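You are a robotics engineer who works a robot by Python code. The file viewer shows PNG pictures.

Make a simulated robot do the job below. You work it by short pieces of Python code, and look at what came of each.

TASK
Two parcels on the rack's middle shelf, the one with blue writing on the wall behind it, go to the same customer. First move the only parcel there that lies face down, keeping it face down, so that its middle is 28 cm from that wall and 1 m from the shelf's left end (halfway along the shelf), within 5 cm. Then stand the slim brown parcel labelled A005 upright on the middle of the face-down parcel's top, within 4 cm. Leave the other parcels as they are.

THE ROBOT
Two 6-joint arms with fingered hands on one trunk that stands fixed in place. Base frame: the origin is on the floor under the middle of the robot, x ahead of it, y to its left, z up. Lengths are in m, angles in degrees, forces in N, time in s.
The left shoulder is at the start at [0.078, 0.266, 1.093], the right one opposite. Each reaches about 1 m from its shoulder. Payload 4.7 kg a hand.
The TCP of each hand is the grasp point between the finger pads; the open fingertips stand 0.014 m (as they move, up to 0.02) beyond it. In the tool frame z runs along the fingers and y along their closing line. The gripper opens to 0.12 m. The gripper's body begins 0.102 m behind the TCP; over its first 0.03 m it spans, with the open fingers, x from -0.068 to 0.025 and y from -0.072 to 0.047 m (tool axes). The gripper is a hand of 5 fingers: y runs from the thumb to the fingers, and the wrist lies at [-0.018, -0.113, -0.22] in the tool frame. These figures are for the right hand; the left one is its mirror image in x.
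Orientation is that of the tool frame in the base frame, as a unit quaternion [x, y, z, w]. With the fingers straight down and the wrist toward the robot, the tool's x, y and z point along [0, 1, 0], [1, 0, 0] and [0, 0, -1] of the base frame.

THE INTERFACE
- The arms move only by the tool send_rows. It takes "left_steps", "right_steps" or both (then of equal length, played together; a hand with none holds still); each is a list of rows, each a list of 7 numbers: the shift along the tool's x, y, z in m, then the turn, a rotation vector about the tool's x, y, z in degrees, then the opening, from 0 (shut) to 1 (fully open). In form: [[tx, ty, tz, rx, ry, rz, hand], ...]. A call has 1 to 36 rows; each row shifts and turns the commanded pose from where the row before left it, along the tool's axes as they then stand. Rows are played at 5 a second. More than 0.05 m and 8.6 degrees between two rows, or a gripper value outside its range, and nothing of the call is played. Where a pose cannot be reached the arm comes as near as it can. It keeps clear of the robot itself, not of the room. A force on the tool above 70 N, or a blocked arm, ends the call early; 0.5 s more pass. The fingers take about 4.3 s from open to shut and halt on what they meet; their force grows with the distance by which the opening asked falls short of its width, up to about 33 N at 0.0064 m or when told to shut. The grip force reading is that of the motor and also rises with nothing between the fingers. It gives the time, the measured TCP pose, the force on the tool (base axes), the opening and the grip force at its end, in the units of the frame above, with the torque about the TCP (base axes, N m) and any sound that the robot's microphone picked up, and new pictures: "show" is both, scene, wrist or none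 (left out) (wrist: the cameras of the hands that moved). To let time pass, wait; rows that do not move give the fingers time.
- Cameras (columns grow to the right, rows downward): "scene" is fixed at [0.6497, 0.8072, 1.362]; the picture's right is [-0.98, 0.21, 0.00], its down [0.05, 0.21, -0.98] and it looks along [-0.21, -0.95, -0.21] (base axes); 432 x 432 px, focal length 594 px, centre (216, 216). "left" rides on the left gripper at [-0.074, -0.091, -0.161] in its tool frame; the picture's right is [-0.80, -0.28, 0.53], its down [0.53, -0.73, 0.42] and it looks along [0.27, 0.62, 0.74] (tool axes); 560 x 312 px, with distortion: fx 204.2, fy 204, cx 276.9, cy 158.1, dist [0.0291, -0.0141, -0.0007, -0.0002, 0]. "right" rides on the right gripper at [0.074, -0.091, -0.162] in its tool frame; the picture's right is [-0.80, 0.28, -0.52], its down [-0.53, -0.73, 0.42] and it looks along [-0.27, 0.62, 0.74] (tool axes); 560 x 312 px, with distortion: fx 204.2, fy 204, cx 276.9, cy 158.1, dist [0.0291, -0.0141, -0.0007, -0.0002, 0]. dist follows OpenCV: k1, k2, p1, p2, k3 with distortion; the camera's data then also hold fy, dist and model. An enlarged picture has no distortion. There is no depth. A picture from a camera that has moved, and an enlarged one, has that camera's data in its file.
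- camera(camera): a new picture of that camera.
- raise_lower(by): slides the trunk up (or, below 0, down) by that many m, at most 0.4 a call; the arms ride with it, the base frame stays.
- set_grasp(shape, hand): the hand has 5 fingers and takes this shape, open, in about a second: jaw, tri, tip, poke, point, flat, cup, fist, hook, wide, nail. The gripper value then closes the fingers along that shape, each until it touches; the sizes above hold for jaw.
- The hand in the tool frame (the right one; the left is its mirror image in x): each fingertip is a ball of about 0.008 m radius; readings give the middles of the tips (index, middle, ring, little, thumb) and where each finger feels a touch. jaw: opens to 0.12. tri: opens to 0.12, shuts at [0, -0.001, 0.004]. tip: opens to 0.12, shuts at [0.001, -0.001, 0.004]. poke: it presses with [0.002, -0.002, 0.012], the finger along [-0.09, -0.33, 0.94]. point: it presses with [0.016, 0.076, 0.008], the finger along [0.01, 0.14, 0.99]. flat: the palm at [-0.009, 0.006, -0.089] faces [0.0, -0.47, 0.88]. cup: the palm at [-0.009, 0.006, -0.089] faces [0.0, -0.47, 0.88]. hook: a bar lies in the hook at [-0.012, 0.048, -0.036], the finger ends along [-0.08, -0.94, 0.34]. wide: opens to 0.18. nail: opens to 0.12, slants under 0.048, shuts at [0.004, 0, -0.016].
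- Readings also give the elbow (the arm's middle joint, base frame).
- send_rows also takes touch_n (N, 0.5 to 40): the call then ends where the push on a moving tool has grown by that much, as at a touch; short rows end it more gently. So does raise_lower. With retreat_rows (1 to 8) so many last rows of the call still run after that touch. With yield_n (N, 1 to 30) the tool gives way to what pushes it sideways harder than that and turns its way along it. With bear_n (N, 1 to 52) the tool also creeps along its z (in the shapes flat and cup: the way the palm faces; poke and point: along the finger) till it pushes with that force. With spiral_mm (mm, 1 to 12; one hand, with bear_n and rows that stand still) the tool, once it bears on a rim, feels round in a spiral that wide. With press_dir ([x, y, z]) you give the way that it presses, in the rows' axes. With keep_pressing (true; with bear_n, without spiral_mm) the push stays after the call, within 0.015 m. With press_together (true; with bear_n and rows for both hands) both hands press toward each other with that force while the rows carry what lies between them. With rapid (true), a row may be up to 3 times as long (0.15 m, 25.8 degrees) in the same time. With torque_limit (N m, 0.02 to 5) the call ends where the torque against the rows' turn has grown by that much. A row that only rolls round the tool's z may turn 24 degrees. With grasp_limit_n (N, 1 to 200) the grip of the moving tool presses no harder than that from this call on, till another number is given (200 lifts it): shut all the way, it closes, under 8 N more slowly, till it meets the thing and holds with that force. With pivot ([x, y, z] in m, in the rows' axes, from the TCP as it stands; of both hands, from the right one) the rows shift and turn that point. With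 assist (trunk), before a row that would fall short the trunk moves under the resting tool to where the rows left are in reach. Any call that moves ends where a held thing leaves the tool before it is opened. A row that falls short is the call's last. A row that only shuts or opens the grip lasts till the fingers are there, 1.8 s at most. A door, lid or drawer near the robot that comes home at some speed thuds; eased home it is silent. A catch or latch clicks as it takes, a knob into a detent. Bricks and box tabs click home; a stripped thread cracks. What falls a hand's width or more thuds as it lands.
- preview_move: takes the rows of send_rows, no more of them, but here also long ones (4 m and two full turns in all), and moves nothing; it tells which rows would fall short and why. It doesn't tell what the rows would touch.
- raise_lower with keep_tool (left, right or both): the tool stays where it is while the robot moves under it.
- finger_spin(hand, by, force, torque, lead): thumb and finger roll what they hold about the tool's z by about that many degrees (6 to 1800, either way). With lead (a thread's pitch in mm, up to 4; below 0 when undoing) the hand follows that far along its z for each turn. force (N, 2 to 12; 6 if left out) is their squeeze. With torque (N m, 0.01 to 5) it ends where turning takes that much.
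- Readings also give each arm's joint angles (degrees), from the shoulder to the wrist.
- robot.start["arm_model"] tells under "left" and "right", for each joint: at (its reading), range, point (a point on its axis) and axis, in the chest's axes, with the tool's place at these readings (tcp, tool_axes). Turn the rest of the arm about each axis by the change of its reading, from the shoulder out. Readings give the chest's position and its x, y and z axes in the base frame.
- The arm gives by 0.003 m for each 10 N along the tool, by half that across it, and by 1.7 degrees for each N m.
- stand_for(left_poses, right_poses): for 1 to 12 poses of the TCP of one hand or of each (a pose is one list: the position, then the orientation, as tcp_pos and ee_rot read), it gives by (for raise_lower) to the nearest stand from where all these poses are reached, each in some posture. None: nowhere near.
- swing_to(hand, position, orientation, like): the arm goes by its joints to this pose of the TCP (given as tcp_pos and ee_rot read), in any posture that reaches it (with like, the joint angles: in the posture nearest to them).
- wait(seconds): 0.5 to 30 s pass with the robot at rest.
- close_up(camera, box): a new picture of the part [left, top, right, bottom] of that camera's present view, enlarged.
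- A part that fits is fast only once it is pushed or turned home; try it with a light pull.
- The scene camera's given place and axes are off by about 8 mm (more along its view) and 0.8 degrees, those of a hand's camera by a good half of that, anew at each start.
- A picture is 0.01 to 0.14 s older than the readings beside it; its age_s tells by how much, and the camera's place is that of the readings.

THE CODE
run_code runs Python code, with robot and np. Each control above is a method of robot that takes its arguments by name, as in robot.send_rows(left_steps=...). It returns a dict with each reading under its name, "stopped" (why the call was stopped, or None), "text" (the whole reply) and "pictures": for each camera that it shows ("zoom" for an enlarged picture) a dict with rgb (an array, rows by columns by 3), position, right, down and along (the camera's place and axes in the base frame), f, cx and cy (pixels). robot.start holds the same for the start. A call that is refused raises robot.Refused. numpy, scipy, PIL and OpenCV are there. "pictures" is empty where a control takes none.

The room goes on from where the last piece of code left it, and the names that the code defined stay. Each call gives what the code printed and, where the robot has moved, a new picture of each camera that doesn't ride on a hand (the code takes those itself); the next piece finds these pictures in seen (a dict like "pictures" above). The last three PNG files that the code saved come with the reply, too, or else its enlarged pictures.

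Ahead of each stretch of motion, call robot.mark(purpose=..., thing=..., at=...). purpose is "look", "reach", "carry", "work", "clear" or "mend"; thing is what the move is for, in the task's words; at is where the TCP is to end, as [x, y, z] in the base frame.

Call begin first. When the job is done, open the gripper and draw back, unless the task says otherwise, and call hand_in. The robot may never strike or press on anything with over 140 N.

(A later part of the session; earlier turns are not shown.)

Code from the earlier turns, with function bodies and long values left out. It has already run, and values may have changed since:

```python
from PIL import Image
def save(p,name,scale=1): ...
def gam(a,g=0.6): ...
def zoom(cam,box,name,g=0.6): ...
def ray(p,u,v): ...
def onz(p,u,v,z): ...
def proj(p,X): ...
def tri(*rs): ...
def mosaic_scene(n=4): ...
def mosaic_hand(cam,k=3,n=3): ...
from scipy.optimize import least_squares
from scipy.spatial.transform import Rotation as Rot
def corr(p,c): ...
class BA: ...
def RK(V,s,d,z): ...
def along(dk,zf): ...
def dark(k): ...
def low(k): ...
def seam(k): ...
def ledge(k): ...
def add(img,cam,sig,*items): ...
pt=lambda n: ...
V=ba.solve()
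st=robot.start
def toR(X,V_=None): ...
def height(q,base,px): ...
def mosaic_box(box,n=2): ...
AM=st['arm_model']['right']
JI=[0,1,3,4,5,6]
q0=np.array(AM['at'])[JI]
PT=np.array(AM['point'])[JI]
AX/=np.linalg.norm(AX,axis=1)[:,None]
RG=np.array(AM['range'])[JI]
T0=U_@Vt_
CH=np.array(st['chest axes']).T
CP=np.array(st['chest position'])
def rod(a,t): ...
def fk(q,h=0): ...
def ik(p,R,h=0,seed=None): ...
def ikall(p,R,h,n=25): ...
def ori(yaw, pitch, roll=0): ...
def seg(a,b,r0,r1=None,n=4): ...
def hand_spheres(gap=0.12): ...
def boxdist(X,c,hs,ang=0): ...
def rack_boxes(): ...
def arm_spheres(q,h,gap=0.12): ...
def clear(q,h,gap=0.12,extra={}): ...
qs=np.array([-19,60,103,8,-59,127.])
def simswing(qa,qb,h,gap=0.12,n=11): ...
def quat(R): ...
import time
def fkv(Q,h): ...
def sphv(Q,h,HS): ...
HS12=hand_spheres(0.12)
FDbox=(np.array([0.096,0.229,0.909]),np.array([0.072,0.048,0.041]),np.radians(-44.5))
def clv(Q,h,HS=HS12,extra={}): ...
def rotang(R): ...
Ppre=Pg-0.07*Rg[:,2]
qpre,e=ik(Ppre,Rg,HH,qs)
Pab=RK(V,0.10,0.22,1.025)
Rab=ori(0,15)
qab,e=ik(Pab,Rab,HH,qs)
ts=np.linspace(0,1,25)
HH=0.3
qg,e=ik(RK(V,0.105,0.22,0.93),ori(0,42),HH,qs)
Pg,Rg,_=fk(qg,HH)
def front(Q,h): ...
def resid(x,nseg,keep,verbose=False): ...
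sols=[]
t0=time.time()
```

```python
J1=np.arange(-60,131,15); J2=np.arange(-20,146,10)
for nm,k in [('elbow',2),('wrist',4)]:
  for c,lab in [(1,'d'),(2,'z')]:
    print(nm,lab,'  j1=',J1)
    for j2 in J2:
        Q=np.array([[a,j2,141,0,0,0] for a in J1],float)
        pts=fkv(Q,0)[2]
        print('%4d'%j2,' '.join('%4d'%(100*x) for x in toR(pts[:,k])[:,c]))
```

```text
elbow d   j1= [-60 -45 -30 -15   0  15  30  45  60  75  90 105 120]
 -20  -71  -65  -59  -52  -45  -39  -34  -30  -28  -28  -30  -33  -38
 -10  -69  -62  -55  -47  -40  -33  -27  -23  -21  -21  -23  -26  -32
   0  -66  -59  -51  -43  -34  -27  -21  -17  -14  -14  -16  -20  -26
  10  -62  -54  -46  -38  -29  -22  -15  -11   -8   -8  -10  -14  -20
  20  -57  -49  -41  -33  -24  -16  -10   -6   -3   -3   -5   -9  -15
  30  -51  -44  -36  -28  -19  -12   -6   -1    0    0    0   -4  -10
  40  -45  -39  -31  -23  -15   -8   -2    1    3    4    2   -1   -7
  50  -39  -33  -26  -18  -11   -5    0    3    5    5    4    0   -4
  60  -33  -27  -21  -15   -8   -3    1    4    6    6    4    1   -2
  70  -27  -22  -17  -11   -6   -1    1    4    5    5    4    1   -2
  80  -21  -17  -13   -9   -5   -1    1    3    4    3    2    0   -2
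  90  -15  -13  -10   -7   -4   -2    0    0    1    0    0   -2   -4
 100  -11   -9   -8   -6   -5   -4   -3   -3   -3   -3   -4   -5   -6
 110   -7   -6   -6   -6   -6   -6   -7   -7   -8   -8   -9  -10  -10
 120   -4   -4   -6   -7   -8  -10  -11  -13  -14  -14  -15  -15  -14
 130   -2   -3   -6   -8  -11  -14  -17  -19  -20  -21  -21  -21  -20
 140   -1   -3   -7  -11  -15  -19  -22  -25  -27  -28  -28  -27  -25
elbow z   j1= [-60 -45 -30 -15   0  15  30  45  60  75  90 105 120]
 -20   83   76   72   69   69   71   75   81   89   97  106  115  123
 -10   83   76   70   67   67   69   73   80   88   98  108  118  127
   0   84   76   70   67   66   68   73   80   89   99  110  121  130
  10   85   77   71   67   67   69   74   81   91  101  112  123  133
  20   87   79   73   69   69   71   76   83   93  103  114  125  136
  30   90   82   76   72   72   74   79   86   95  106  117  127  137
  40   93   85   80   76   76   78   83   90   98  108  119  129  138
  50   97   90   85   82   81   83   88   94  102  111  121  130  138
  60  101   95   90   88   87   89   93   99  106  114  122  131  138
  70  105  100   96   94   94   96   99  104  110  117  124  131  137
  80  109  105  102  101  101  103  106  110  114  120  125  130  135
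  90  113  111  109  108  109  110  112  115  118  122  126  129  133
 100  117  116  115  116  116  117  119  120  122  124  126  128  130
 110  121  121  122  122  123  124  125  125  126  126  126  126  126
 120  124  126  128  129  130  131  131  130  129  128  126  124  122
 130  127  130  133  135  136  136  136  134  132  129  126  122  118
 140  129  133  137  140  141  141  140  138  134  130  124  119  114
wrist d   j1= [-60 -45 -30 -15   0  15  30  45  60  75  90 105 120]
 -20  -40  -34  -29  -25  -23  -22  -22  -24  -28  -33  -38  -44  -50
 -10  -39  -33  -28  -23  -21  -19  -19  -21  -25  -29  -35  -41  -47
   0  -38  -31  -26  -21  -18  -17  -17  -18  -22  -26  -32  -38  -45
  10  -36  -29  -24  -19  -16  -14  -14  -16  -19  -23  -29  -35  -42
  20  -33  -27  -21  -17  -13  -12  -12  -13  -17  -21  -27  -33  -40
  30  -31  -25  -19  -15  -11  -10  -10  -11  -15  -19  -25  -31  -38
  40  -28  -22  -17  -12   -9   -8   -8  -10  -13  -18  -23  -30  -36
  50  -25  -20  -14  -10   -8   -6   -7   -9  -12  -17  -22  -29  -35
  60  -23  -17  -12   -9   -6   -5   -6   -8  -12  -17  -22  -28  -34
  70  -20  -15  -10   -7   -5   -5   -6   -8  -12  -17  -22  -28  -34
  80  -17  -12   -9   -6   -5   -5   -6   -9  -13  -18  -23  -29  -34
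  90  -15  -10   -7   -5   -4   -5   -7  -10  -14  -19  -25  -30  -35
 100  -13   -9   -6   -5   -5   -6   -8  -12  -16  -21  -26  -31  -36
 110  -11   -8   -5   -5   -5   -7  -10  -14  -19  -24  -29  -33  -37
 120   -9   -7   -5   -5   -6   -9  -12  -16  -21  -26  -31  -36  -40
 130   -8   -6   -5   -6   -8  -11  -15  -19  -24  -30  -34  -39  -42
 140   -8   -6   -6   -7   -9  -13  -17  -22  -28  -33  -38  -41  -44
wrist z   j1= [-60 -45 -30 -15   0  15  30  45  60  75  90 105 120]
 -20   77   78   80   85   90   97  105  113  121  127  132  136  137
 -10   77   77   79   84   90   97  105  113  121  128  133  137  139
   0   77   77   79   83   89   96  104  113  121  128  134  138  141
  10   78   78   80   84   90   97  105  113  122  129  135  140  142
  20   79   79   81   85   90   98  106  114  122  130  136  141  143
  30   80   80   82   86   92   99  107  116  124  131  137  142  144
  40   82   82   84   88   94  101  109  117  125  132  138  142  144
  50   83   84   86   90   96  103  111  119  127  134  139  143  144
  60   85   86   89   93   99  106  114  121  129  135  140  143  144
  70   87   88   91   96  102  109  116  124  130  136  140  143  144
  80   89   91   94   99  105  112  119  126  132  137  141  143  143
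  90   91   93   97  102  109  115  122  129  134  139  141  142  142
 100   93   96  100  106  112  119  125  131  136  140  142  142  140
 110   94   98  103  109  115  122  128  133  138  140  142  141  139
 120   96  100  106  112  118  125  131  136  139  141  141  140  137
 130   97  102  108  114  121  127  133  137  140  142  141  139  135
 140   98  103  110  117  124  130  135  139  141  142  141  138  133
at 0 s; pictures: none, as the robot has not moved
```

```python
FDput=(np.array([0.0,0.12,0.909]),FDbox[1],FDbox[2])
for h in [-0.35,-0.4,-0.45,-0.5,-0.55]:
    for name,P_,Rs in [('FDab',RK(V,0.10,0.22,1.02),[(0,15)]),('FD',RK(V,0.10,0.222,0.93),[(0,35),(0,45),(0,55)]),('FDput',RK(V,0.005,0.115,0.93),[(0,35),(0,45),(25,40),(45,40)]),('A',RK(V,-0.123,0.345,0.96),[(7,20)]),('Aput',RK(V,0.013,0.11,1.045),[(7,20),(25,20)])]:
        for y_,p_ in Rs:
            q,e=ik(P_,ori(y_,p_),h,[40,135,100,90,-80,90]); print(h,name,y_,p_,q.round(0),round(e,4),clear(q,h,0.12 if name[0]=='F' else 0.06,{'FD':FDput} if name[0]=='A' else {}),toR(fk(q,h)[2][2]).round(2))
```

```text
-0.35 FDab 0 15 [ 52. 110.  94.  62. -94. 118.] 0.1005 ['p4', -0.031, 'sh4', -0.014] [ 0.29 -0.08  0.91]
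-0.35 FD 0 35 [  43.  110.   95.   68. -100.  110.] 0.0942 ['sh4', 0.009, 'sh3', 0.016] [ 0.29 -0.08  0.91]
-0.35 FD 0 45 [  43.  110.   92.   70. -103.  102.] 0.0654 ['sh4', 0.007, 'sh3', 0.016] [ 0.29 -0.08  0.91]
-0.35 FD 0 55 [  43.  110.   91.   71. -107.   96.] 0.0362 ['sh4', 0.007, 'sh3', 0.016] [ 0.29 -0.08  0.91]
-0.35 FDput 0 35 [  51.  110.  125.   73. -112.  137.] 0.0486 ['sh3', 0.043, 'sh3', 0.019] [ 0.29 -0.08  0.91]
-0.35 FDput 0 45 [  51.  110.  120.   77. -114.  128.] 0.0263 ['sh3', 0.042, 'sh3', 0.02] [ 0.29 -0.08  0.91]
-0.35 FDput 25 40 [  53.  110.  107.   87. -100.  104.] 0.0879 ['sh4', 0.006, 'sh4', 0.019] [ 0.29 -0.08  0.91]
-0.35 FDput 45 40 [ 48. 110.  87. 104. -91.  71.] 0.1012 ['sh4', -0.022, 'sh4', -0.01] [ 0.29 -0.08  0.91]
-0.35 A 7 20 [ 51.  81.  96.  39. -83. 114.] 0.0 ['FD', 0.006, 'FD', -0.059] [0.17 0.03 0.78]
-0.35 Aput 7 20 [  64.  110.  115.   72. -105.  127.] 0.0501 ['sh4', 0.01, 'sh3', 0.026] [ 0.29 -0.08  0.92]
-0.35 Aput 25 20 [ 66. 110.  99.  85. -96. 107.] 0.0814 ['sh4', -0.01, 'sh4', 0.013] [ 0.29 -0.09  0.92]
-0.4 FDab 0 15 [ 57. 110.  91.  63. -93. 112.] 0.0696 ['sh4', -0.04, 'sh3', 0.007] [ 0.29 -0.08  0.86]
-0.4 FD 0 35 [  49.  110.   91.   68. -101.  104.] 0.0671 ['sh4', 0.021, 'sh3', -0.001] [ 0.29 -0.08  0.86]
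-0.4 FD 0 45 [  49.  110.   90.   69. -104.   98.] 0.0379 ['sh4', 0.028, 'sh3', -0.001] [ 0.29 -0.08  0.86]
-0.4 FD 0 55 [  49.  110.   89.   69. -108.   92.] 0.0085 ['sh4', 0.029, 'sh3', -0.002] [ 0.29 -0.08  0.86]
-0.4 FDput 0 35 [  57.  110.  119.   74. -112.  129.] 0.0274 ['sh3', 0.035, 'sh3', 0.008] [ 0.29 -0.08  0.86]
-0.4 FDput 0 45 [  56.  110.  115.   77. -115.  121.] 0.0031 ['sh3', 0.031, 'sh3', 0.008] [ 0.29 -0.08  0.86]
-0.4 FDput 25 40 [  58.  110.  102.   87. -101.   99.] 0.0598 ['sh4', 0.019, 'sh3', 0.009] [ 0.29 -0.08  0.86]
-0.4 FDput 45 40 [ 54. 110.  85. 103. -93.  71.] 0.0707 ['sh4', 0.004, 'sh3', 0.003] [ 0.29 -0.08  0.86]
-0.4 A 7 20 [ -8. 142.  86.  77. -29. 148.] 0.0 ['FD', 0.006, 'FD', 0.029] [ 0.17 -0.14  1.02]
-0.4 Aput 7 20 [  68.  110.  109.   72. -103.  121.] 0.0212 ['sh4', 0.011, 'sh3', 0.013] [ 0.29 -0.09  0.87]
-0.4 Aput 25 20 [ 69. 110.  96.  85. -94. 103.] 0.0478 ['sh4', -0.018, 'sh3', 0.014] [ 0.29 -0.09  0.87]
-0.45 FDab 0 15 [ 61. 110.  88.  63. -91. 108.] 0.0367 ['sh4', -0.011, 'sh3', -0.003] [ 0.29 -0.08  0.82]
-0.45 FD 0 35 [  55.  110.   88.   67. -101.  100.] 0.0369 ['sh4', 0.042, 'sh3', -0.012] [ 0.29 -0.08  0.81]
-0.45 FD 0 45 [  54.  110.   88.   68. -105.   94.] 0.0075 ['sh3', 0.034, 'sh3', -0.013] [ 0.29 -0.08  0.81]
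-0.45 FD 0 55 [ 29. 128.  81.  89. -89.  91.] 0.0 ['sh3', 0.034, 'sh4', 0.048] [ 0.29 -0.16  0.9 ]
-0.45 FDput 0 35 [  61.  110.  114.   73. -112.  123.] 0.0021 ['sh3', 0.022, 'sh3', 0.012] [ 0.29 -0.08  0.82]
-0.45 FDput 0 45 [ 39. 132. 106.  91. -91. 119.] 0.0 ['sh3', 0.029, 'sh4', 0.096] [ 0.31 -0.2   0.91]
-0.45 FDput 25 40 [  62.  110.   98.   87. -102.   95.] 0.0289 ['sh4', 0.042, 'sh3', 0.005] [ 0.29 -0.08  0.82]
-0.45 FDput 45 40 [ 59. 110.  84. 103. -95.  71.] 0.0381 ['sh4', 0.032, 'sh3', -0.009] [ 0.29 -0.08  0.82]
-0.45 A 7 20 [ -9. 145.  78.  94. -28. 132.] 0.0 ['FD', 0.006, 'FD', 0.026] [ 0.15 -0.15  0.99]
-0.45 Aput 7 20 [ 56. 124. 103.  82. -85. 121.] 0.0 ['sh4', 0.015, 'sh4', 0.089] [ 0.33 -0.16  0.86]
-0.45 Aput 25 20 [ 71. 110.  93.  85. -93. 101.] 0.013 ['sh4', -0.012, 'sh3', 0.013] [ 0.3  -0.09  0.82]
-0.5 FDab 0 15 [ 64. 110.  86.  62. -89. 106.] 0.0023 ['sh4', 0.024, 'sh3', -0.009] [ 0.29 -0.09  0.77]
-0.5 FD 0 35 [  59.  110.   87.   66. -100.   97.] 0.0047 ['sh3', 0.024, 'sh3', -0.018] [ 0.29 -0.08  0.77]
-0.5 FD 0 45 [ 32. 129.  78.  89. -84.  94.] 0.0 ['sh3', 0.029, 'sh3', 0.068] [ 0.29 -0.17  0.86]
-0.5 FD 0 55 [ 18. 138.  69. 101. -82.  84.] 0.0 ['sh3', 0.034, 'sh4', 0.048] [ 0.25 -0.19  0.91]
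-0.5 FDput 0 35 [ 42. 133. 104.  89. -86. 122.] 0.0 ['sh3', 0.021, 'sh3', 0.12] [ 0.31 -0.21  0.86]
-0.5 FDput 0 45 [ 32. 142.  96.  99. -83. 112.] 0.0 ['sh3', 0.029, 'sh4', 0.096] [ 0.28 -0.24  0.91]
-0.5 FDput 25 40 [ 56. 118.  94.  94. -91.  92.] 0.0 ['sh3', 0.025, 'sh3', 0.038] [ 0.31 -0.13  0.79]
-0.5 FDput 45 40 [ 63. 110.  83. 102. -95.  71.] 0.0038 ['sh3', 0.028, 'sh3', -0.015] [ 0.29 -0.08  0.77]
-0.5 A 7 20 [ -9. 147.  72. 108. -29. 118.] 0.0109 ['FD', -0.004, 'FD', 0.008] [ 0.14 -0.16  0.94]
-0.5 Aput 7 20 [ 43. 138.  92.  95. -71. 116.] 0.0 ['sh4', 0.015, 'sh4', 0.089] [ 0.31 -0.24  0.88]
-0.5 Aput 25 20 [ 49. 129.  84. 105. -70.  95.] 0.0 ['sh4', -0.004, 'sh4', 0.062] [ 0.32 -0.19  0.84]
-0.55 FDab 0 15 [ 36. 132.  74.  88. -65. 108.] 0.0 ['sh4', 0.026, 'sh3', 0.075] [ 0.3  -0.19  0.82]
-0.55 FD 0 35 [ 34. 131.  76.  90. -78.  97.] 0.0 ['sh3', 0.021, 'sh3', 0.056] [ 0.3  -0.18  0.81]
-0.55 FD 0 45 [ 20. 139.  66. 103. -78.  87.] 0.0 ['sh3', 0.029, 'sh4', 0.075] [ 0.25 -0.2   0.86]
-0.55 FD 0 55 [  8. 145.  54. 113. -81.  75.] 0.0 ['sh3', 0.034, 'sh4', 0.048] [ 0.2  -0.2   0.89]
-0.55 FDput 0 35 [ 34. 143.  94.  98. -78. 116.] 0.0 ['sh3', 0.021, 'sh4', 0.131] [ 0.28 -0.25  0.86]
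-0.55 FDput 0 45 [ 27. 147.  87. 106. -80. 105.] 0.0069 ['sh3', 0.025, 'sh4', 0.101] [ 0.25 -0.27  0.89]
-0.55 FDput 25 40 [ 38. 135.  83. 112. -76.  83.] 0.0 ['sh3', 0.025, 'sh4', 0.097] [ 0.3  -0.21  0.83]
-0.55 FDput 45 40 [ 35. 131.  71. 129. -76.  58.] 0.0 ['sh3', 0.025, 'sh3', 0.065] [ 0.3  -0.19  0.81]
-0.55 A 7 20 [ -7. 147.  67. 117. -29. 108.] 0.033 ['FD', -0.015, 'FD', -0.013] [ 0.15 -0.16  0.89]
-0.55 Aput 7 20 [ 33. 146.  80. 107. -65. 108.] 0.0 ['sh4', 0.015, 'sh4', 0.089] [ 0.28 -0.28  0.87]
-0.55 Aput 25 20 [ 35. 140.  72. 123. -64.  85.] 0.0 ['sh4', -0.004, 'sh4', 0.062] [ 0.29 -0.24  0.85]
at 0 s; pictures: none, as the robot has not moved
```

```python
from scipy.special import comb
def bez(C,t):
    n=len(C)-1
    return sum(comb(n,i)*((1-t)**(n-i)*t**i)[:,None]*np.array(C[i])[None] for i in range(n+1))
HF=-0.49
Rg=ori(0,48); Pg=RK(V,0.10,0.225,0.93); Ppre=Pg+[-0.14,0,0.02]
qpre,e=ik(Ppre,Rg,HF,[40,135,100,90,-80,90]); print(qpre.round(0),e,clear(qpre,HF,0.12,{'FD':FDbox}),toR(Ppre))
def resid2(x,verbose=False):
    qa,qt,c1,c2=x[:24].reshape(4,6); r_=x[24]/100
    Q1=q0+(qa-q0)*ts[::3,None]
    D1,S1,p1,R1,_=clv(Q1,0)
    Df=front(qa[None],0)
    p2,R2,_=fkv(qt[None],HF)
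    eq=np.r_[p2[0]-(p1[-1]-[0,0,r_]),0.3*Rot.from_matrix(R2[0]@R1[-1].T).as_rotvec()]
    Q3=bez([qt,c1,c2,qpre],ts)
    D3,S3,p3,R3,_=clv(Q3,HF,extra={'FD':FDbox})
    L=np.linalg.norm(np.diff(p1,axis=0),axis=1).sum()+r_+np.linalg.norm(np.diff(p3,axis=0),axis=1).sum()
    A=rotang(R1).sum()+rotang(R3).sum()
    if verbose:
        print('L',L.round(3),'A',np.degrees(A).round(),D1.min(),Df,D3.min(),np.abs(eq).max(),'ride',r_,'qa',qa.round(0),'qt',qt.round(0))
        print(toR(p1[-1]),R1[-1].T.round(2).tolist())
        for i in range(0,25,4): print(Q3[i].round(0),toR(p3[i]).round(3),R3[i][:,2].round(2),R3[i][:,1].round(2),D3[i].round(3))
    return np.r_[30*np.minimum(D1-0.03,0),30*np.minimum(Df-0.04,0),30*np.minimum(D3-0.04,0),30*eq,L,0.2*A,0.002*np.diff(np.vstack([q0,qa,qt,c1,c2,qpre]),axis=0).ravel()]
lo=np.r_[np.tile(RG[:,0]+4,4),10]; hi=np.r_[np.tile(RG[:,1]-4,4),40]
for k in range(4): lo[6*k+1]=118
x0=np.r_[[75,120,130,120,-90,90],[60,140,100,120,-90,90],qpre,qpre,35]
r=least_squares(resid2,x0,bounds=(lo,hi),x_scale=30,max_nfev=150); print(r.cost); _=resid2(r.x,True); xin=r.x
```

```text
[  65.  119.   82.   72. -115.   81.] 0.0036861898140480766 ['sh4', 0.033, 'sh3', 0.054] [0.1989 0.1259 0.95  ]
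Traceback (most recent call last):
  File "code17", line 28, in <module>
    r=least_squares(resid2,x0,bounds=(lo,hi),x_scale=30,max_nfev=150); print(r.cost); _=resid2(r.x,True); xin=r.x
ValueError: Initial guess is outside of provided bounds
at 0 s; pictures: none, as the robot has not moved
```

```python
for HF in [-0.48,-0.52,-0.55]:
  for p_ in [35,45]:
    for back,dy,yaw in [(0,0,0),(0.06,0,0),(0.12,0,0),(0.2,0.03,0),(0.2,0.03,-15),(0.2,0.1,0),(0.2,0.2,0),(0.2,0.2,30),(0,0.145,0)]:
        P_=Pg+[-back,dy,0.02*(back>0)]
        q,e=ik(P_,ori(yaw,p_),HF,[40,135,100,90,-80,90]); print(HF,p_,back,dy,yaw,q.round(0),round(e,4),clear(q,HF,0.12),toR(P_).round(2))
```

```text
-0.48 35 0 0 0 [  57.  110.   87.   66. -100.   98.] 0.0171 ['sh3', 0.032, 'sh3', -0.019] [0.1  0.23 0.93]
-0.48 35 0.06 0 0 [  67.  110.   85.   64. -109.   91.] 0.0244 ['sh4', 0.03, 'sh3', 0.0] [0.14 0.18 0.95]
-0.48 35 0.12 0 0 [  73.  113.   84.   65. -115.   87.] 0.0388 ['sh4', 0.015, 'sh3', 0.024] [0.18 0.14 0.95]
-0.48 35 0.2 0.03 0 [  72.  124.   84.   77. -115.   87.] 0.0562 ['sh4', 0.022, 'sh3', 0.096] [0.22 0.06 0.95]
-0.48 35 0.2 0.03 -15 [  63.  128.   91.   74. -115.  102.] 0.0556 ['sh4', 0.018, 'sh4', 0.104] [0.22 0.06 0.95]
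-0.48 35 0.2 0.1 0 [  71.  128.   99.   87. -115.  103.] 0.0448 ['sh3', 0.08, 'sh3', 0.132] [0.17 0.01 0.95]
-0.48 35 0.2 0.2 0 [  74.  133.  115.   98. -114.  120.] 0.0 ['sh3', 0.046, 'sh3', 0.166] [ 0.1  -0.06  0.95]
-0.48 35 0.2 0.2 30 [  85.  121.  101.  105. -115.   98.] 0.0298 ['sh3', 0.066, 'sh3', 0.093] [ 0.1  -0.06  0.95]
-0.48 35 0 0.145 0 [ 43. 129. 107.  85. -88. 125.] 0.0 ['sh3', 0.021, 'sh3', 0.104] [-0.    0.12  0.93]
-0.48 45 0 0 0 [ 38. 124.  82.  83. -89.  96.] 0.0 ['sh3', 0.029, 'sh3', 0.047] [0.1  0.23 0.93]
-0.48 45 0.06 0 0 [  55.  118.   83.   75. -104.   90.] 0.0 ['sh4', 0.04, 'sh3', 0.035] [0.14 0.18 0.95]
-0.48 45 0.12 0 0 [  67.  116.   83.   69. -115.   83.] 0.0128 ['sh4', 0.028, 'sh3', 0.035] [0.18 0.14 0.95]
-0.48 45 0.2 0.03 0 [  65.  127.   82.   80. -115.   83.] 0.0382 ['sh4', 0.012, 'sh4', 0.081] [0.22 0.06 0.95]
-0.48 45 0.2 0.03 -15 [  56.  131.   87.   78. -115.   97.] 0.0404 ['sh4', 0.005, 'sh4', 0.083] [0.22 0.06 0.95]
-0.48 45 0.2 0.1 0 [  64.  131.   95.   90. -115.   97.] 0.0297 ['sh4', 0.068, 'sh4', 0.141] [0.17 0.01 0.95]
-0.48 45 0.2 0.2 0 [  64.  140.  109.  104. -110.  112.] 0.0 ['sh3', 0.051, 'sh3', 0.211] [ 0.1  -0.06  0.95]
-0.48 45 0.2 0.2 30 [  79.  124.   99.  107. -115.   90.] 0.0092 ['sh3', 0.057, 'sh3', 0.11] [ 0.1  -0.06  0.95]
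-0.48 45 0 0.145 0 [ 32. 139.  99.  97. -83. 115.] 0.0 ['sh3', 0.029, 'sh4', 0.092] [-0.    0.12  0.93]
-0.52 35 0 0 0 [ 44. 122.  83.  79. -86. 100.] 0.0 ['sh3', 0.021, 'sh3', 0.027] [0.1  0.23 0.93]
-0.52 35 0.06 0 0 [ 59. 118.  83.  74. -99.  93.] 0.0 ['sh3', 0.041, 'sh3', 0.031] [0.14 0.18 0.95]
-0.52 35 0.12 0 0 [  77.  112.   84.   63. -115.   85.] 0.0073 ['sh4', 0.046, 'sh3', 0.02] [0.18 0.14 0.95]
-0.52 35 0.2 0.03 0 [  74.  123.   85.   75. -115.   87.] 0.0206 ['sh4', 0.054, 'sh3', 0.096] [0.22 0.06 0.95]
-0.52 35 0.2 0.03 -15 [  65.  128.   91.   72. -115.  101.] 0.0208 ['sh4', 0.051, 'sh3', 0.12] [0.22 0.06 0.95]
-0.52 35 0.2 0.1 0 [  73.  128.   97.   85. -115.  100.] 0.0105 ['sh3', 0.05, 'sh3', 0.131] [0.17 0.01 0.95]
-0.52 35 0.2 0.2 0 [  65.  142.  107.  102. -104.  114.] 0.0 ['sh3', 0.046, 'sh3', 0.225] [ 0.1  -0.06  0.95]
-0.52 35 0.2 0.2 30 [  85.  122.   97.  105. -113.   95.] 0.0 ['sh3', 0.041, 'sh3', 0.105] [ 0.1  -0.06  0.95]
-0.52 35 0 0.145 0 [ 36. 138. 100.  93. -80. 120.] 0.0 ['sh3', 0.021, 'sh4', 0.127] [-0.    0.12  0.93]
-0.52 45 0 0 0 [ 26. 134.  73.  95. -80.  91.] 0.0 ['sh3', 0.029, 'sh4', 0.075] [0.1  0.23 0.93]
-0.52 45 0.06 0 0 [ 37. 132.  74.  91. -89.  87.] 0.0 ['sh4', 0.04, 'sh4', 0.056] [0.14 0.18 0.95]
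-0.52 45 0.12 0 0 [  53.  127.   77.   82. -102.   84.] 0.0 ['sh4', 0.04, 'sh4', 0.066] [0.18 0.14 0.95]
-0.52 45 0.2 0.03 0 [  67.  127.   83.   79. -115.   83.] 0.0026 ['sh4', 0.049, 'sh3', 0.11] [0.22 0.06 0.95]
-0.52 45 0.2 0.03 -15 [  58.  132.   87.   77. -115.   96.] 0.006 ['sh4', 0.041, 'sh4', 0.113] [0.22 0.06 0.95]
-0.52 45 0.2 0.1 0 [  64.  133.   92.   90. -113.   94.] 0.0 ['sh3', 0.049, 'sh3', 0.156] [0.17 0.01 0.95]
-0.52 45 0.2 0.2 0 [  57.  147.  100.  107. -104.  106.] 0.0 ['sh3', 0.051, 'sh4', 0.222] [ 0.1  -0.06  0.95]
-0.52 45 0.2 0.2 30 [  68.  134.   92.  113. -105.   83.] 0.0 ['sh3', 0.049, 'sh3', 0.166] [ 0.1  -0.06  0.95]
-0.52 45 0 0.145 0 [ 27. 145.  91. 104. -80. 109.] 0.0 ['sh3', 0.029, 'sh4', 0.092] [-0.    0.12  0.93]
-0.55 35 0 0 0 [ 33. 131.  76.  90. -77.  97.] 0.0 ['sh3', 0.021, 'sh3', 0.055] [0.1  0.23 0.93]
-0.55 35 0.06 0 0 [ 43. 130.  75.  87. -86.  93.] 0.0 ['sh3', 0.041, 'sh3', 0.074] [0.14 0.18 0.95]
-0.55 35 0.12 0 0 [ 59. 125.  78.  80. -99.  89.] 0.0 ['sh3', 0.041, 'sh3', 0.075] [0.18 0.14 0.95]
-0.55 35 0.2 0.03 0 [  72.  126.   84.   77. -112.   87.] 0.0 ['sh3', 0.041, 'sh3', 0.108] [0.22 0.06 0.95]
-0.55 35 0.2 0.03 -15 [  64.  130.   89.   73. -113.  100.] 0.0 ['sh3', 0.041, 'sh3', 0.129] [0.22 0.06 0.95]
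-0.55 35 0.2 0.1 0 [  67.  133.   92.   89. -109.   98.] 0.0 ['sh3', 0.041, 'sh3', 0.159] [0.17 0.01 0.95]
-0.55 35 0.2 0.2 0 [ 60. 147. 100. 105. -99. 110.] 0.0 ['sh3', 0.046, 'sh4', 0.249] [ 0.1  -0.06  0.95]
-0.55 35 0.2 0.2 30 [  72.  132.   90.  112. -101.   88.] 0.0 ['sh3', 0.041, 'sh3', 0.162] [ 0.1  -0.06  0.95]
-0.55 35 0 0.145 0 [ 32. 143.  94.  99. -76. 116.] 0.0 ['sh3', 0.021, 'sh4', 0.127] [-0.    0.12  0.93]
-0.55 45 0 0 0 [ 19. 139.  65. 103. -77.  86.] 0.0 ['sh3', 0.029, 'sh4', 0.075] [0.1  0.23 0.93]
-0.55 45 0.06 0 0 [ 29. 138.  66.  99. -85.  83.] 0.0 ['sh4', 0.04, 'sh4', 0.056] [0.14 0.18 0.95]
-0.55 45 0.12 0 0 [ 42. 135.  69.  92. -94.  81.] 0.0 ['sh4', 0.04, 'sh4', 0.066] [0.18 0.14 0.95]
-0.55 45 0.2 0.03 0 [  57.  134.   76.   88. -107.   81.] 0.0 ['sh3', 0.049, 'sh4', 0.116] [0.22 0.06 0.95]
-0.55 45 0.2 0.03 -15 [  51.  137.   81.   83. -109.   94.] 0.0 ['sh4', 0.047, 'sh4', 0.119] [0.22 0.06 0.95]
-0.55 45 0.2 0.1 0 [  56.  140.   85.   96. -106.   91.] 0.0 ['sh3', 0.049, 'sh4', 0.158] [0.17 0.01 0.95]
-0.55 45 0.2 0.2 0 [  56.  147.   96.  107. -103.  102.] 0.0185 ['sh3', 0.037, 'sh4', 0.222] [ 0.1  -0.06  0.95]
-0.55 45 0.2 0.2 30 [  60.  140.   85.  118. -100.   77.] 0.0 ['sh3', 0.049, 'sh4', 0.18] [ 0.1  -0.06  0.95]
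-0.55 45 0 0.145 0 [ 26. 147.  87. 106. -79. 105.] 0.0103 ['sh3', 0.023, 'sh4', 0.099] [-0.    0.12  0.93]
at 0 s; pictures: none, as the robot has not moved
```

```python
HF=-0.52
Rg=ori(0,42); Pg=RK(V,0.10,0.225,0.93); Ppre=Pg+[-0.12,0.01,0.025]
qpre,e=ik(Ppre,Rg,HF,[40,135,100,90,-80,90]); print(qpre.round(0),e,clear(qpre,HF,0.12,{'FD':FDbox}),toR(Ppre))
x0=np.clip(np.r_[[75,120,130,120,-90,90],[60,140,100,120,-90,90],qpre,qpre,35],lo+.1,hi-.1)
r=least_squares(resid2,x0,bounds=(lo,hi),x_scale=30,max_nfev=200); print(r.cost); _=resid2(r.x,True); xin=r.x
```

```text
[  56.  126.   80.   81. -103.   87.] 3.622293081525864e-13 ['sh4', 0.039, 'sh4', 0.075] [0.1777 0.133  0.955 ]
0.4906119582067477
L 0.771 A 106.0 0.03199677564522662 [0.039] 0.03863364876593004 0.01075339609118775 ride 0.3999999999490516 qa [  87.  118.  140.  112. -107.   86.] qt [ 66. 143. 118. 118. -82.  62.]
[-0.0143 -0.1314  1.2859] [[0.42, 0.88, 0.21], [0.77, -0.47, 0.43], [0.48, -0.02, -0.88]]
[ 66. 143. 118. 118. -82.  62.] [-0.007 -0.124  0.879] [ 0.5   0.01 -0.87] [ 0.77 -0.46  0.44] 0.043
[ 65. 137. 109. 108. -92.  67.] [ 0.041 -0.065  0.913] [ 0.53  0.02 -0.85] [ 0.65 -0.65  0.39] 0.05
[ 63. 133. 101. 100. -99.  71.] [ 0.08  -0.012  0.933] [ 0.57  0.03 -0.82] [ 0.5  -0.81  0.31] 0.061
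[  62.  130.   94.   93. -102.   76.] [0.113 0.034 0.944] [ 0.61  0.04 -0.79] [ 0.35 -0.91  0.23] 0.043
[  60.  128.   88.   88. -104.   80.] [0.14  0.073 0.951] [ 0.66  0.03 -0.75] [ 0.21 -0.97  0.14] 0.041
[  58.  127.   84.   84. -103.   84.] [0.162 0.106 0.955] [ 0.71  0.01 -0.71] [ 0.09 -0.99  0.07] 0.041
[  56.  126.   80.   81. -103.   87.] [0.178 0.133 0.955] [ 0.74 -0.   -0.67] [ 0. -1.  0.] 0.039
at 0 s; pictures: none, as the robot has not moved
```

```python
def resid3(x):
    pa=fkv(x[:6][None],0)[0][0]
    rr=resid2(x)
    return np.r_[rr,10*min(pa[2]-x[24]/100-0.945,0)]
lo[1]=119; hi[7]=141; lo[4]=-109; hi[2]=138
r=least_squares(resid3,np.clip(xin,lo+.1,hi-.1),bounds=(lo,hi),x_scale=30,max_nfev=200); print(r.cost); _=resid2(r.x,True); xin=r.x
last=st
def cur():
    return np.array(last['right_tcp_pos']),Rot.from_quat(last['right_ee_rot']).as_matrix()
def curq(): return np.array(last['right_joint angles'])[JI]
def curh(): return last['chest position'][2]-CP[2]
def rows_from(Ps,Rs,G,start=None):
    p,R=cur() if start is None else start; rows=[]
    G=np.broadcast_to(G,(len(Ps),))
    for p2,R2,g in zip(Ps,Rs,G):
        rows.append([float(v) for v in np.r_[R.T@(p2-p),np.degrees(Rot.from_matrix(R.T@R2).as_rotvec()),g]]); p,R=p2,R2
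    return rows
def ease(n):
    t=np.arange(1,n+1)/n; return 0.5*t+0.5*(0.5-0.5*np.cos(np.pi*t))
def rep(r):
    global last
    last=r
    print('stopped',r['stopped'],'t',r['time'])
    p,R=cur(); print('tcp',p,'rack',toR(p),'z',R[:,2],'y',R[:,1]); print('q',curq(),'h',round(curh(),4),'F',r['right_force'],'gap',r['right_finger_gap'],'gf',r['right_gripper_force'])
    for k in r:
        if 'sound' in k or 'touch' in k: print(k,r[k])
qa=xin[:6]
p1,R1,_=fkv(q0+(qa-q0)*ease(8)[:,None],0)
rows1=rows_from(p1,R1,1.0); print(np.array(rows1))
print(robot.preview_move(right_steps=rows1)['text'])
```

```text
0.6255331517777881
L 0.796 A 111.0 0.03199677564522662 [0.0394] 0.03863364876593004 0.014320774034312977 ride 0.3999999845485316 qa [  92.  119.  138.  106. -106.   93.] qt [ 71. 141. 117. 111. -80.  73.]
[-0.0112 -0.1287  1.3391] [[0.4, 0.82, 0.41], [0.62, -0.57, 0.53], [0.67, 0.04, -0.74]]
[ 71. 141. 117. 111. -80.  73.] [-0.002 -0.118  0.929] [ 0.69  0.07 -0.72] [ 0.63 -0.56  0.54] 0.082
[ 68. 136. 109. 104. -91.  78.] [ 0.04  -0.057  0.942] [ 0.68  0.07 -0.73] [ 0.52 -0.75  0.41] 0.074
[ 65. 133. 102.  97. -98.  82.] [ 0.077 -0.006  0.949] [ 0.68  0.06 -0.73] [ 0.38 -0.88  0.29] 0.069
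[  62.  130.   95.   92. -102.   84.] [0.109 0.038 0.952] [ 0.69  0.05 -0.72] [ 0.26 -0.95  0.18] 0.044
[  60.  128.   90.   87. -104.   86.] [0.136 0.074 0.954] [ 0.71  0.03 -0.71] [ 0.15 -0.98  0.11] 0.041
[  58.  127.   85.   83. -104.   87.] [0.159 0.106 0.955] [ 0.73  0.01 -0.69] [ 0.06 -1.    0.05] 0.04
[  56.  126.   80.   81. -103.   87.] [0.178 0.133 0.955] [ 0.74 -0.   -0.67] [ 0. -1.  0.] 0.039
[[-0.0002 -0.0039 -0.0055 -2.5907  0.2781  3.029   1.    ]
 [ 0.0005 -0.0025 -0.0077 -4.0072  0.5968  4.3119  1.    ]
 [ 0.0002 -0.0024 -0.0104 -5.2606  1.2731  5.1738  1.    ]
 [-0.0001 -0.0017 -0.0127 -6.1244  2.1274  5.5044  1.    ]
 [-0.0002 -0.0005 -0.014  -6.3625  2.917   5.2807  1.    ]
 [ 0.0001  0.0006 -0.0139 -5.888   3.3451  4.5908  1.    ]
 [ 0.0005  0.0014 -0.0121 -4.8027  3.2072  3.5857  1.    ]
 [ 0.0007  0.0014 -0.0088 -3.3398  2.4987  2.4289  1.    ]]
every row is in reach
right fingertips at the last pose, as now bent (base frame): [[0.315, -0.447, 1.375], [0.308, -0.463, 1.366], [0.297, -0.48, 1.362], [0.274, -0.495, 1.37], [0.226, -0.374, 1.3]]
at 0 s; pictures: scene
```

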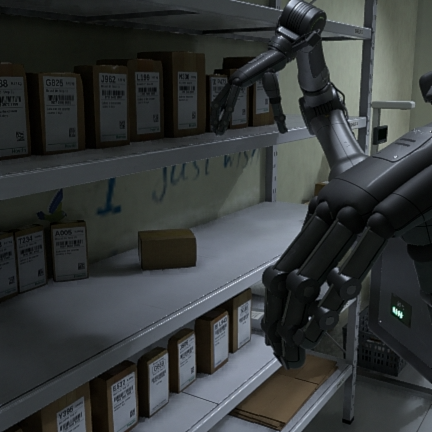

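```python
for qa_ in [qa,np.array([90,116,136,108,-108,95.]),np.array([95,117,130,108,-108,90.]),np.array([93,116,134,106,-109,90.])]:
    pa,Ra,_=fk(qa_,0); q=qa_.copy(); print(qa_.round(0),toR(pa),front(qa_[None],0))
    for h in [-0.06,-0.1,-0.12]:
        q,e=ik(pa,Ra,h,q+[0,3,0,0,0,0]); print('   ',h,q.round(1),round(e,4))
```

```text
[  92.  119.  138.  106. -106.   93.] [-0.0112 -0.1287  1.3391] [0.0394]
    -0.06 [ 75.  138.7 126.8 108.8 -83.4  80.9] 0.0
    -0.1 [ 68.2 145.8 119.2 112.9 -76.8  74.3] 0.0
    -0.12 [ 66.4 147.  115.7 114.2 -75.5  71.4] 0.0053
[  90.  116.  136.  108. -108.   95.] [-0.0191 -0.1241  1.33  ] [0.0325]
    -0.06 [ 71.8 138.2 124.6 112.3 -83.9  81. ] 0.0
    -0.1 [ 65.  145.5 116.9 116.9 -77.7  73.8] 0.0
    -0.12 [ 63.1 147.  113.3 118.4 -76.6  70.8] 0.0048
[  95.  117.  130.  108. -108.   90.] [ 0.0032 -0.137   1.3726] [0.0449]
    -0.06 [ 75.4 138.5 118.4 113.9 -84.   76.2] 0.0
    -0.1 [ 67.8 145.8 110.5 119.  -77.8  69.1] 0.0
    -0.12 [ 65.7 147.  107.  120.6 -76.6  66.2] 0.0059
[  93.  116.  134.  106. -109.   90.] [-0.0057 -0.1253  1.3518] [0.0347]
    -0.06 [ 73.9 138.3 122.5 110.8 -84.   76.8] 0.0
    -0.1 [ 66.7 145.6 114.7 115.5 -77.4  69.9] 0.0
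    -0.12 [ 64.7 147.  111.2 117.  -76.1  67. ] 0.0051
at 0 s; pictures: none, as the robot has not moved
```

```python
qa=np.array([93,118,136,107,-107,91.])
print(front(qa[None],0))
p1,R1,_=fkv(q0+(qa-q0)*ease(9)[:,None],0)
robot.mark(purpose='reach',thing='face-down parcel',at=[float(v) for v in Pg])
rep(robot.send_rows(right_steps=rows_from(p1,R1,1.0)))
print(front(curq()[None],curh()), fk(curq(),curh())[0], toR(last['right_elbow']))
p,R=cur(); print(toR(np.array(last['right_fingertips'])@R.T+p))
```

```text
[0.0422]
stopped None t 2.4
tcp [ 0.2618 -0.4143  1.3428] rack [-0.0054 -0.1332  1.3428] z [ 0.6546  0.0641 -0.7532] y [ 0.6498 -0.5569  0.5173]
q [  94.3  116.4  136.   107.1 -109.1   91.3] h -0.0013 F [-0.7, -0.4, 1.3] gap 0.1193 gf 0.1
[0.042] [ 0.2622 -0.4153  1.3425] [ 0.3349 -0.1325  1.2657]
[[-0.0183 -0.0749  1.378 ]
 [-0.0017 -0.0691  1.3694]
 [ 0.0182 -0.0642  1.3655]
 [ 0.046  -0.0694  1.3738]
 [-0.002  -0.1903  1.3046]]
at 2 s; pictures: scene
```

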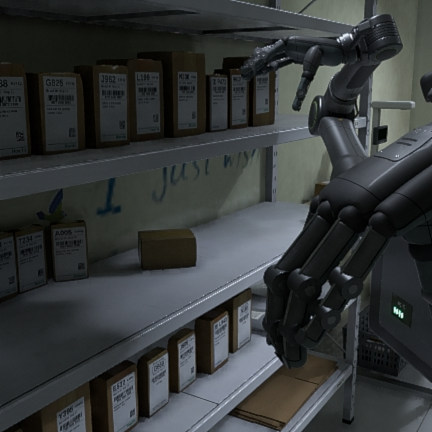

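```python
R1m=mosaic_hand('right')
rep(robot.raise_lower(by=-0.4))
if last['stopped'] is None:
    rep(robot.raise_lower(by=-0.1,keep_tool='right'))
print(last['text'])
R2m=mosaic_hand('right')
Image.fromarray(gam(R1m['rgb'])).save('R1.png');Image.fromarray(gam(R2m['rgb'])).save('R2.png')
```

```text
stopped None t 7.4
tcp [ 0.2627 -0.4147  0.9431] rack [-0.0058 -0.1323  0.9431] z [ 0.6562  0.0644 -0.7519] y [ 0.6481 -0.5586  0.5177]
q [  94.9  115.7  135.9  107.1 -109.9   91.6] h -0.4012 F [-0.3, -0.5, 0.6] gap 0.1193 gf 0.1
stopped None t 9.6
tcp [ 0.2616 -0.415   0.944 ] rack [-0.0048 -0.1329  0.944 ] z [ 0.6562  0.0644 -0.7519] y [ 0.6481 -0.5586  0.5177]
q [ 68.4 145.6 116.7 115.1 -77.8  71.1] h -0.4994 F [-0.8, -0.5, 0.2] gap 0.1193 gf 0.2
time: 9.6
left_tcp_pos: [0.4418, 0.4063, 0.6724]
left_ee_rot: [0.707, 0.708, 0.0, -0.001]
left_force: [0.4, -0.1, -0.4]
left_moment: [0.02, -0.01, -0.01]
left_finger_gap: 0.1196
left_gripper_force: 0.0
left_shape: jaw
left_fingertips: [[-0.007, 0.0688, 0.0042], [0.0132, 0.0683, 0.0049], [0.033, 0.0691, 0.0001], [0.0507, 0.0671, -0.0217], [0.0002, -0.0695, 0.0035]]
left_joint angles: [21.9, 135.9, 0.0, 123.7, 119.0, -53.9, 36.9]
left_elbow: [0.0334, 0.5619, 0.8958]
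right_tcp_pos: [0.2616, -0.415, 0.944]
right_ee_rot: [0.821, 0.449, 0.324, 0.138]
right_force: [-0.8, -0.5, 0.2]
right_moment: [0.0, 0.02, 0.01]
right_finger_gap: 0.1193
right_gripper_force: 0.2
right_shape: jaw
right_fingertips: [[0.0072, 0.0688, 0.0044], [-0.0124, 0.0682, 0.0048], [-0.0326, 0.0691, -0.0002], [-0.0515, 0.0671, -0.0228], [-0.0007, -0.0687, 0.0032]]
right_joint angles: [68.4, 145.6, 0.0, 116.7, 115.1, -77.8, 71.1]
right_elbow: [-0.1443, -0.5415, 0.828]
trunk travel left (down, up): [-0.068, 0.872]
chest position: [0.0005, -0.0006, 0.5917]
chest axes: [[1.0, 0.0, -0.0007], [0.0, 1.0, -0.0002], [0.0007, 0.0002, 1.0]]
at 10 s; pictures: scene, R1.png, R2.png
```

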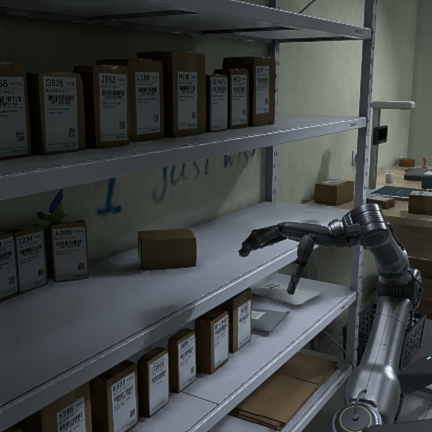

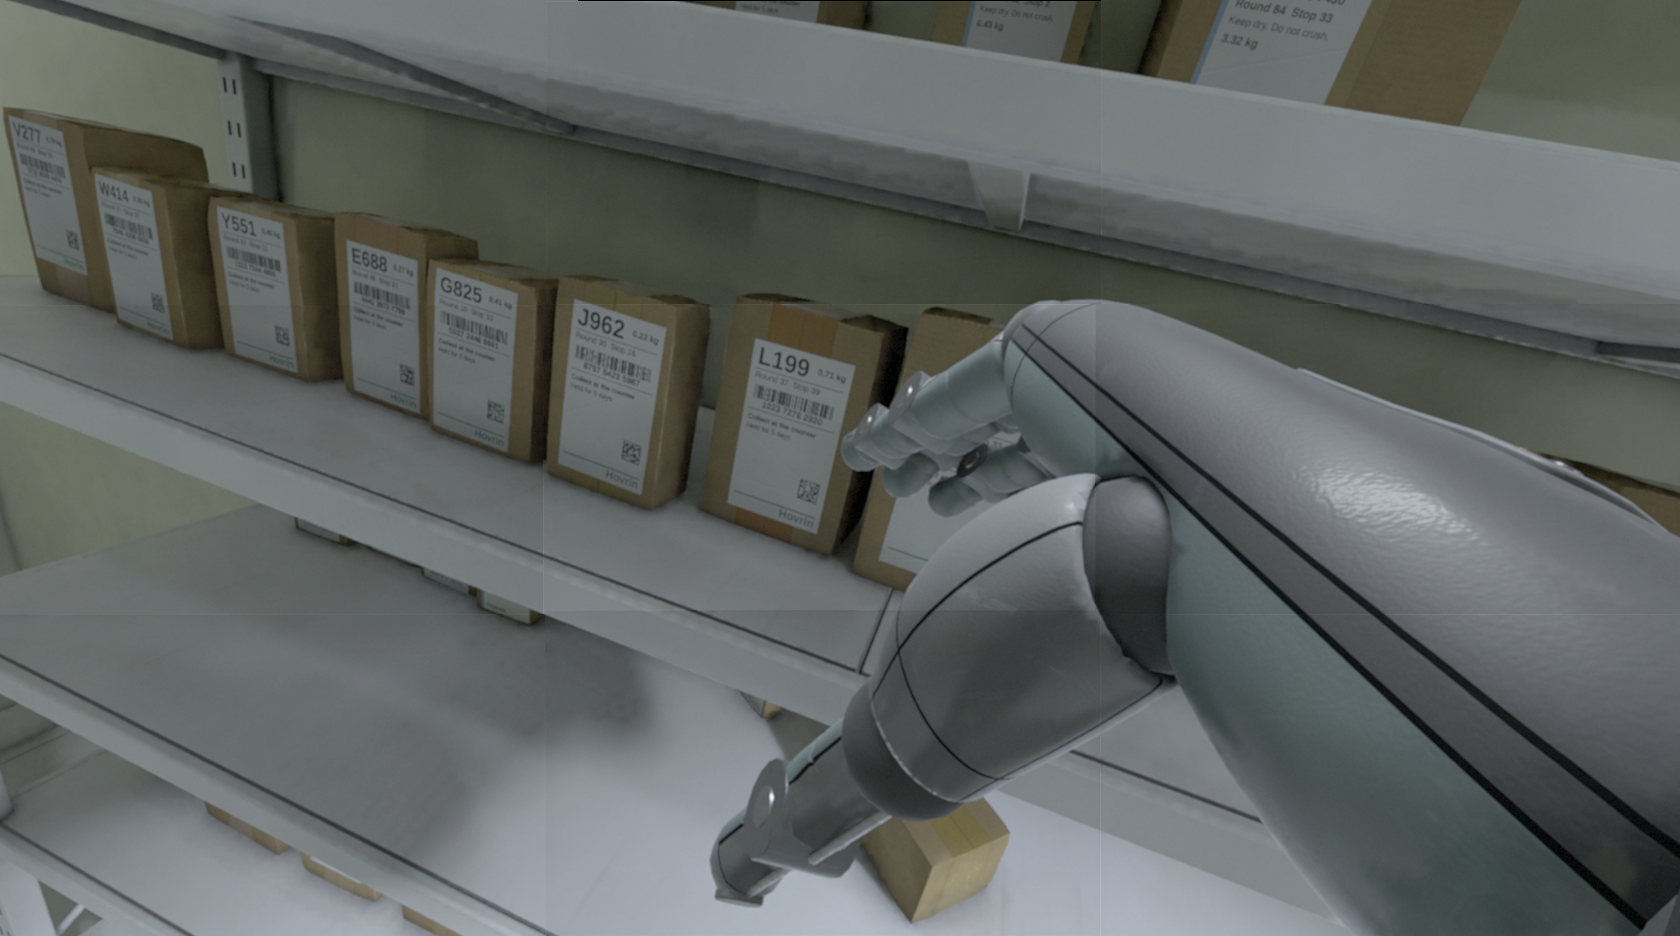

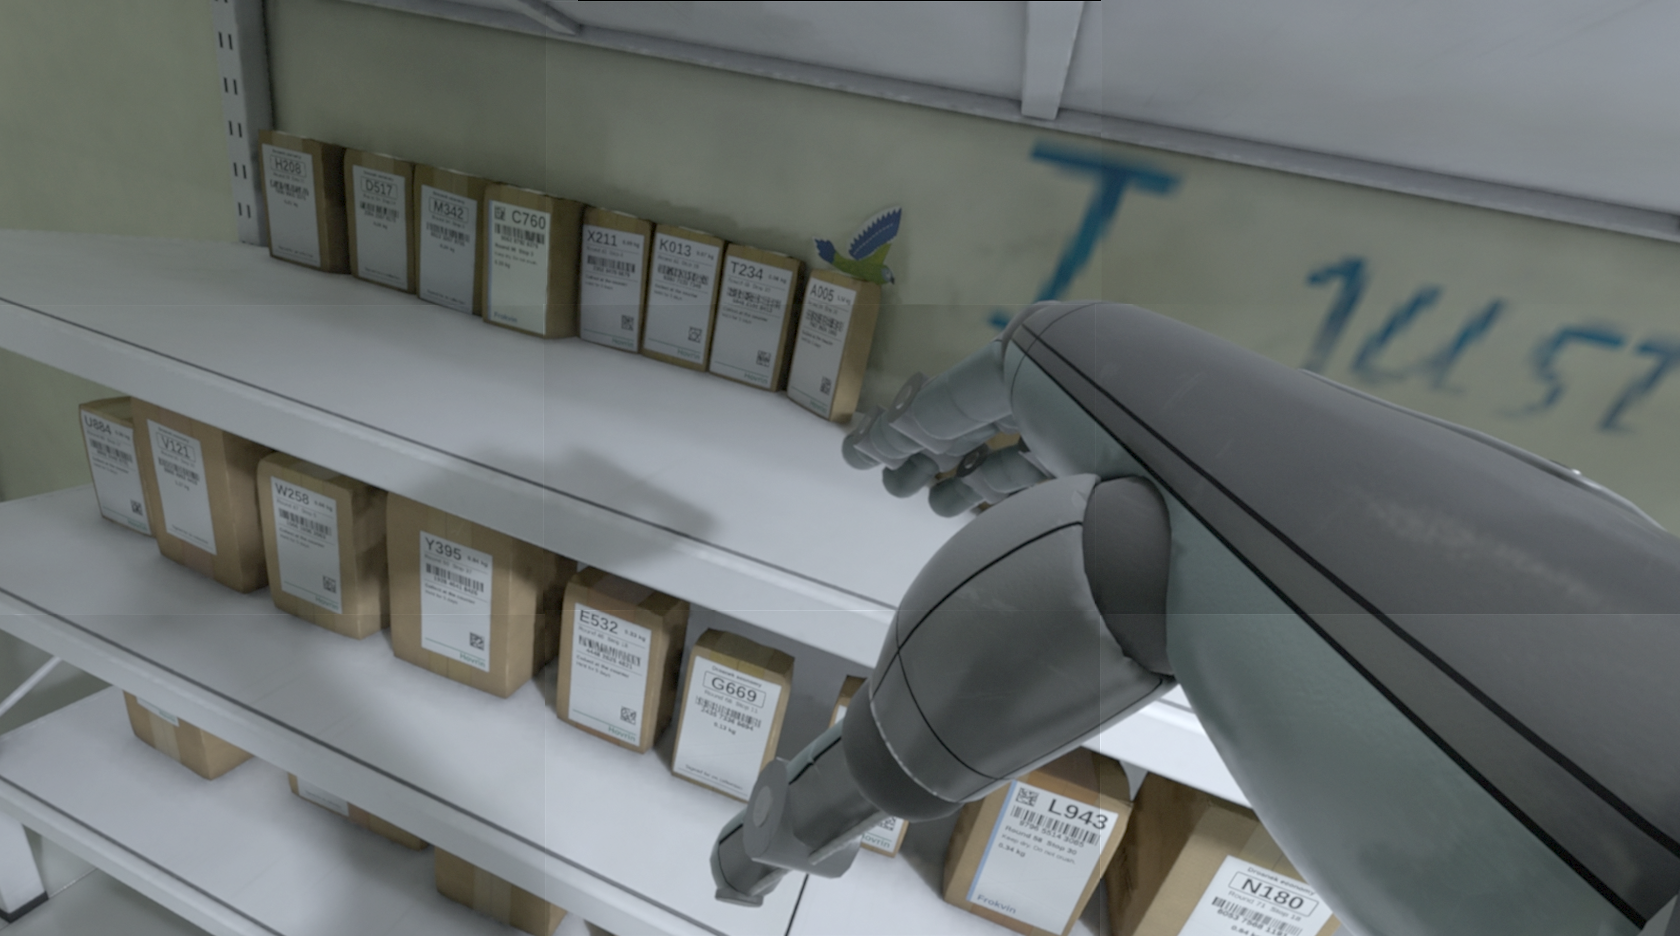

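```python
def zoom2(cam,box,name,k=2,g=0.6):
    p=dict(robot.close_up(camera=cam,box=box)['pictures']['zoom'])
    im=Image.fromarray(p['rgb']); im=im.resize((im.width*k,im.height*k),Image.LANCZOS)
    p['rgb']=np.array(im); p['f']*=k; p['cx']*=k; p['cy']*=k
    Image.fromarray(gam(p['rgb'],g)).save(name); return p
R2z=zoom2('right',[205,62,355,146],'za.png')
S1=mosaic_scene(4); Image.fromarray(gam(S1['rgb'])).save('S1.png')
```

```text
at 10 s; pictures: za.png, S1.png
```

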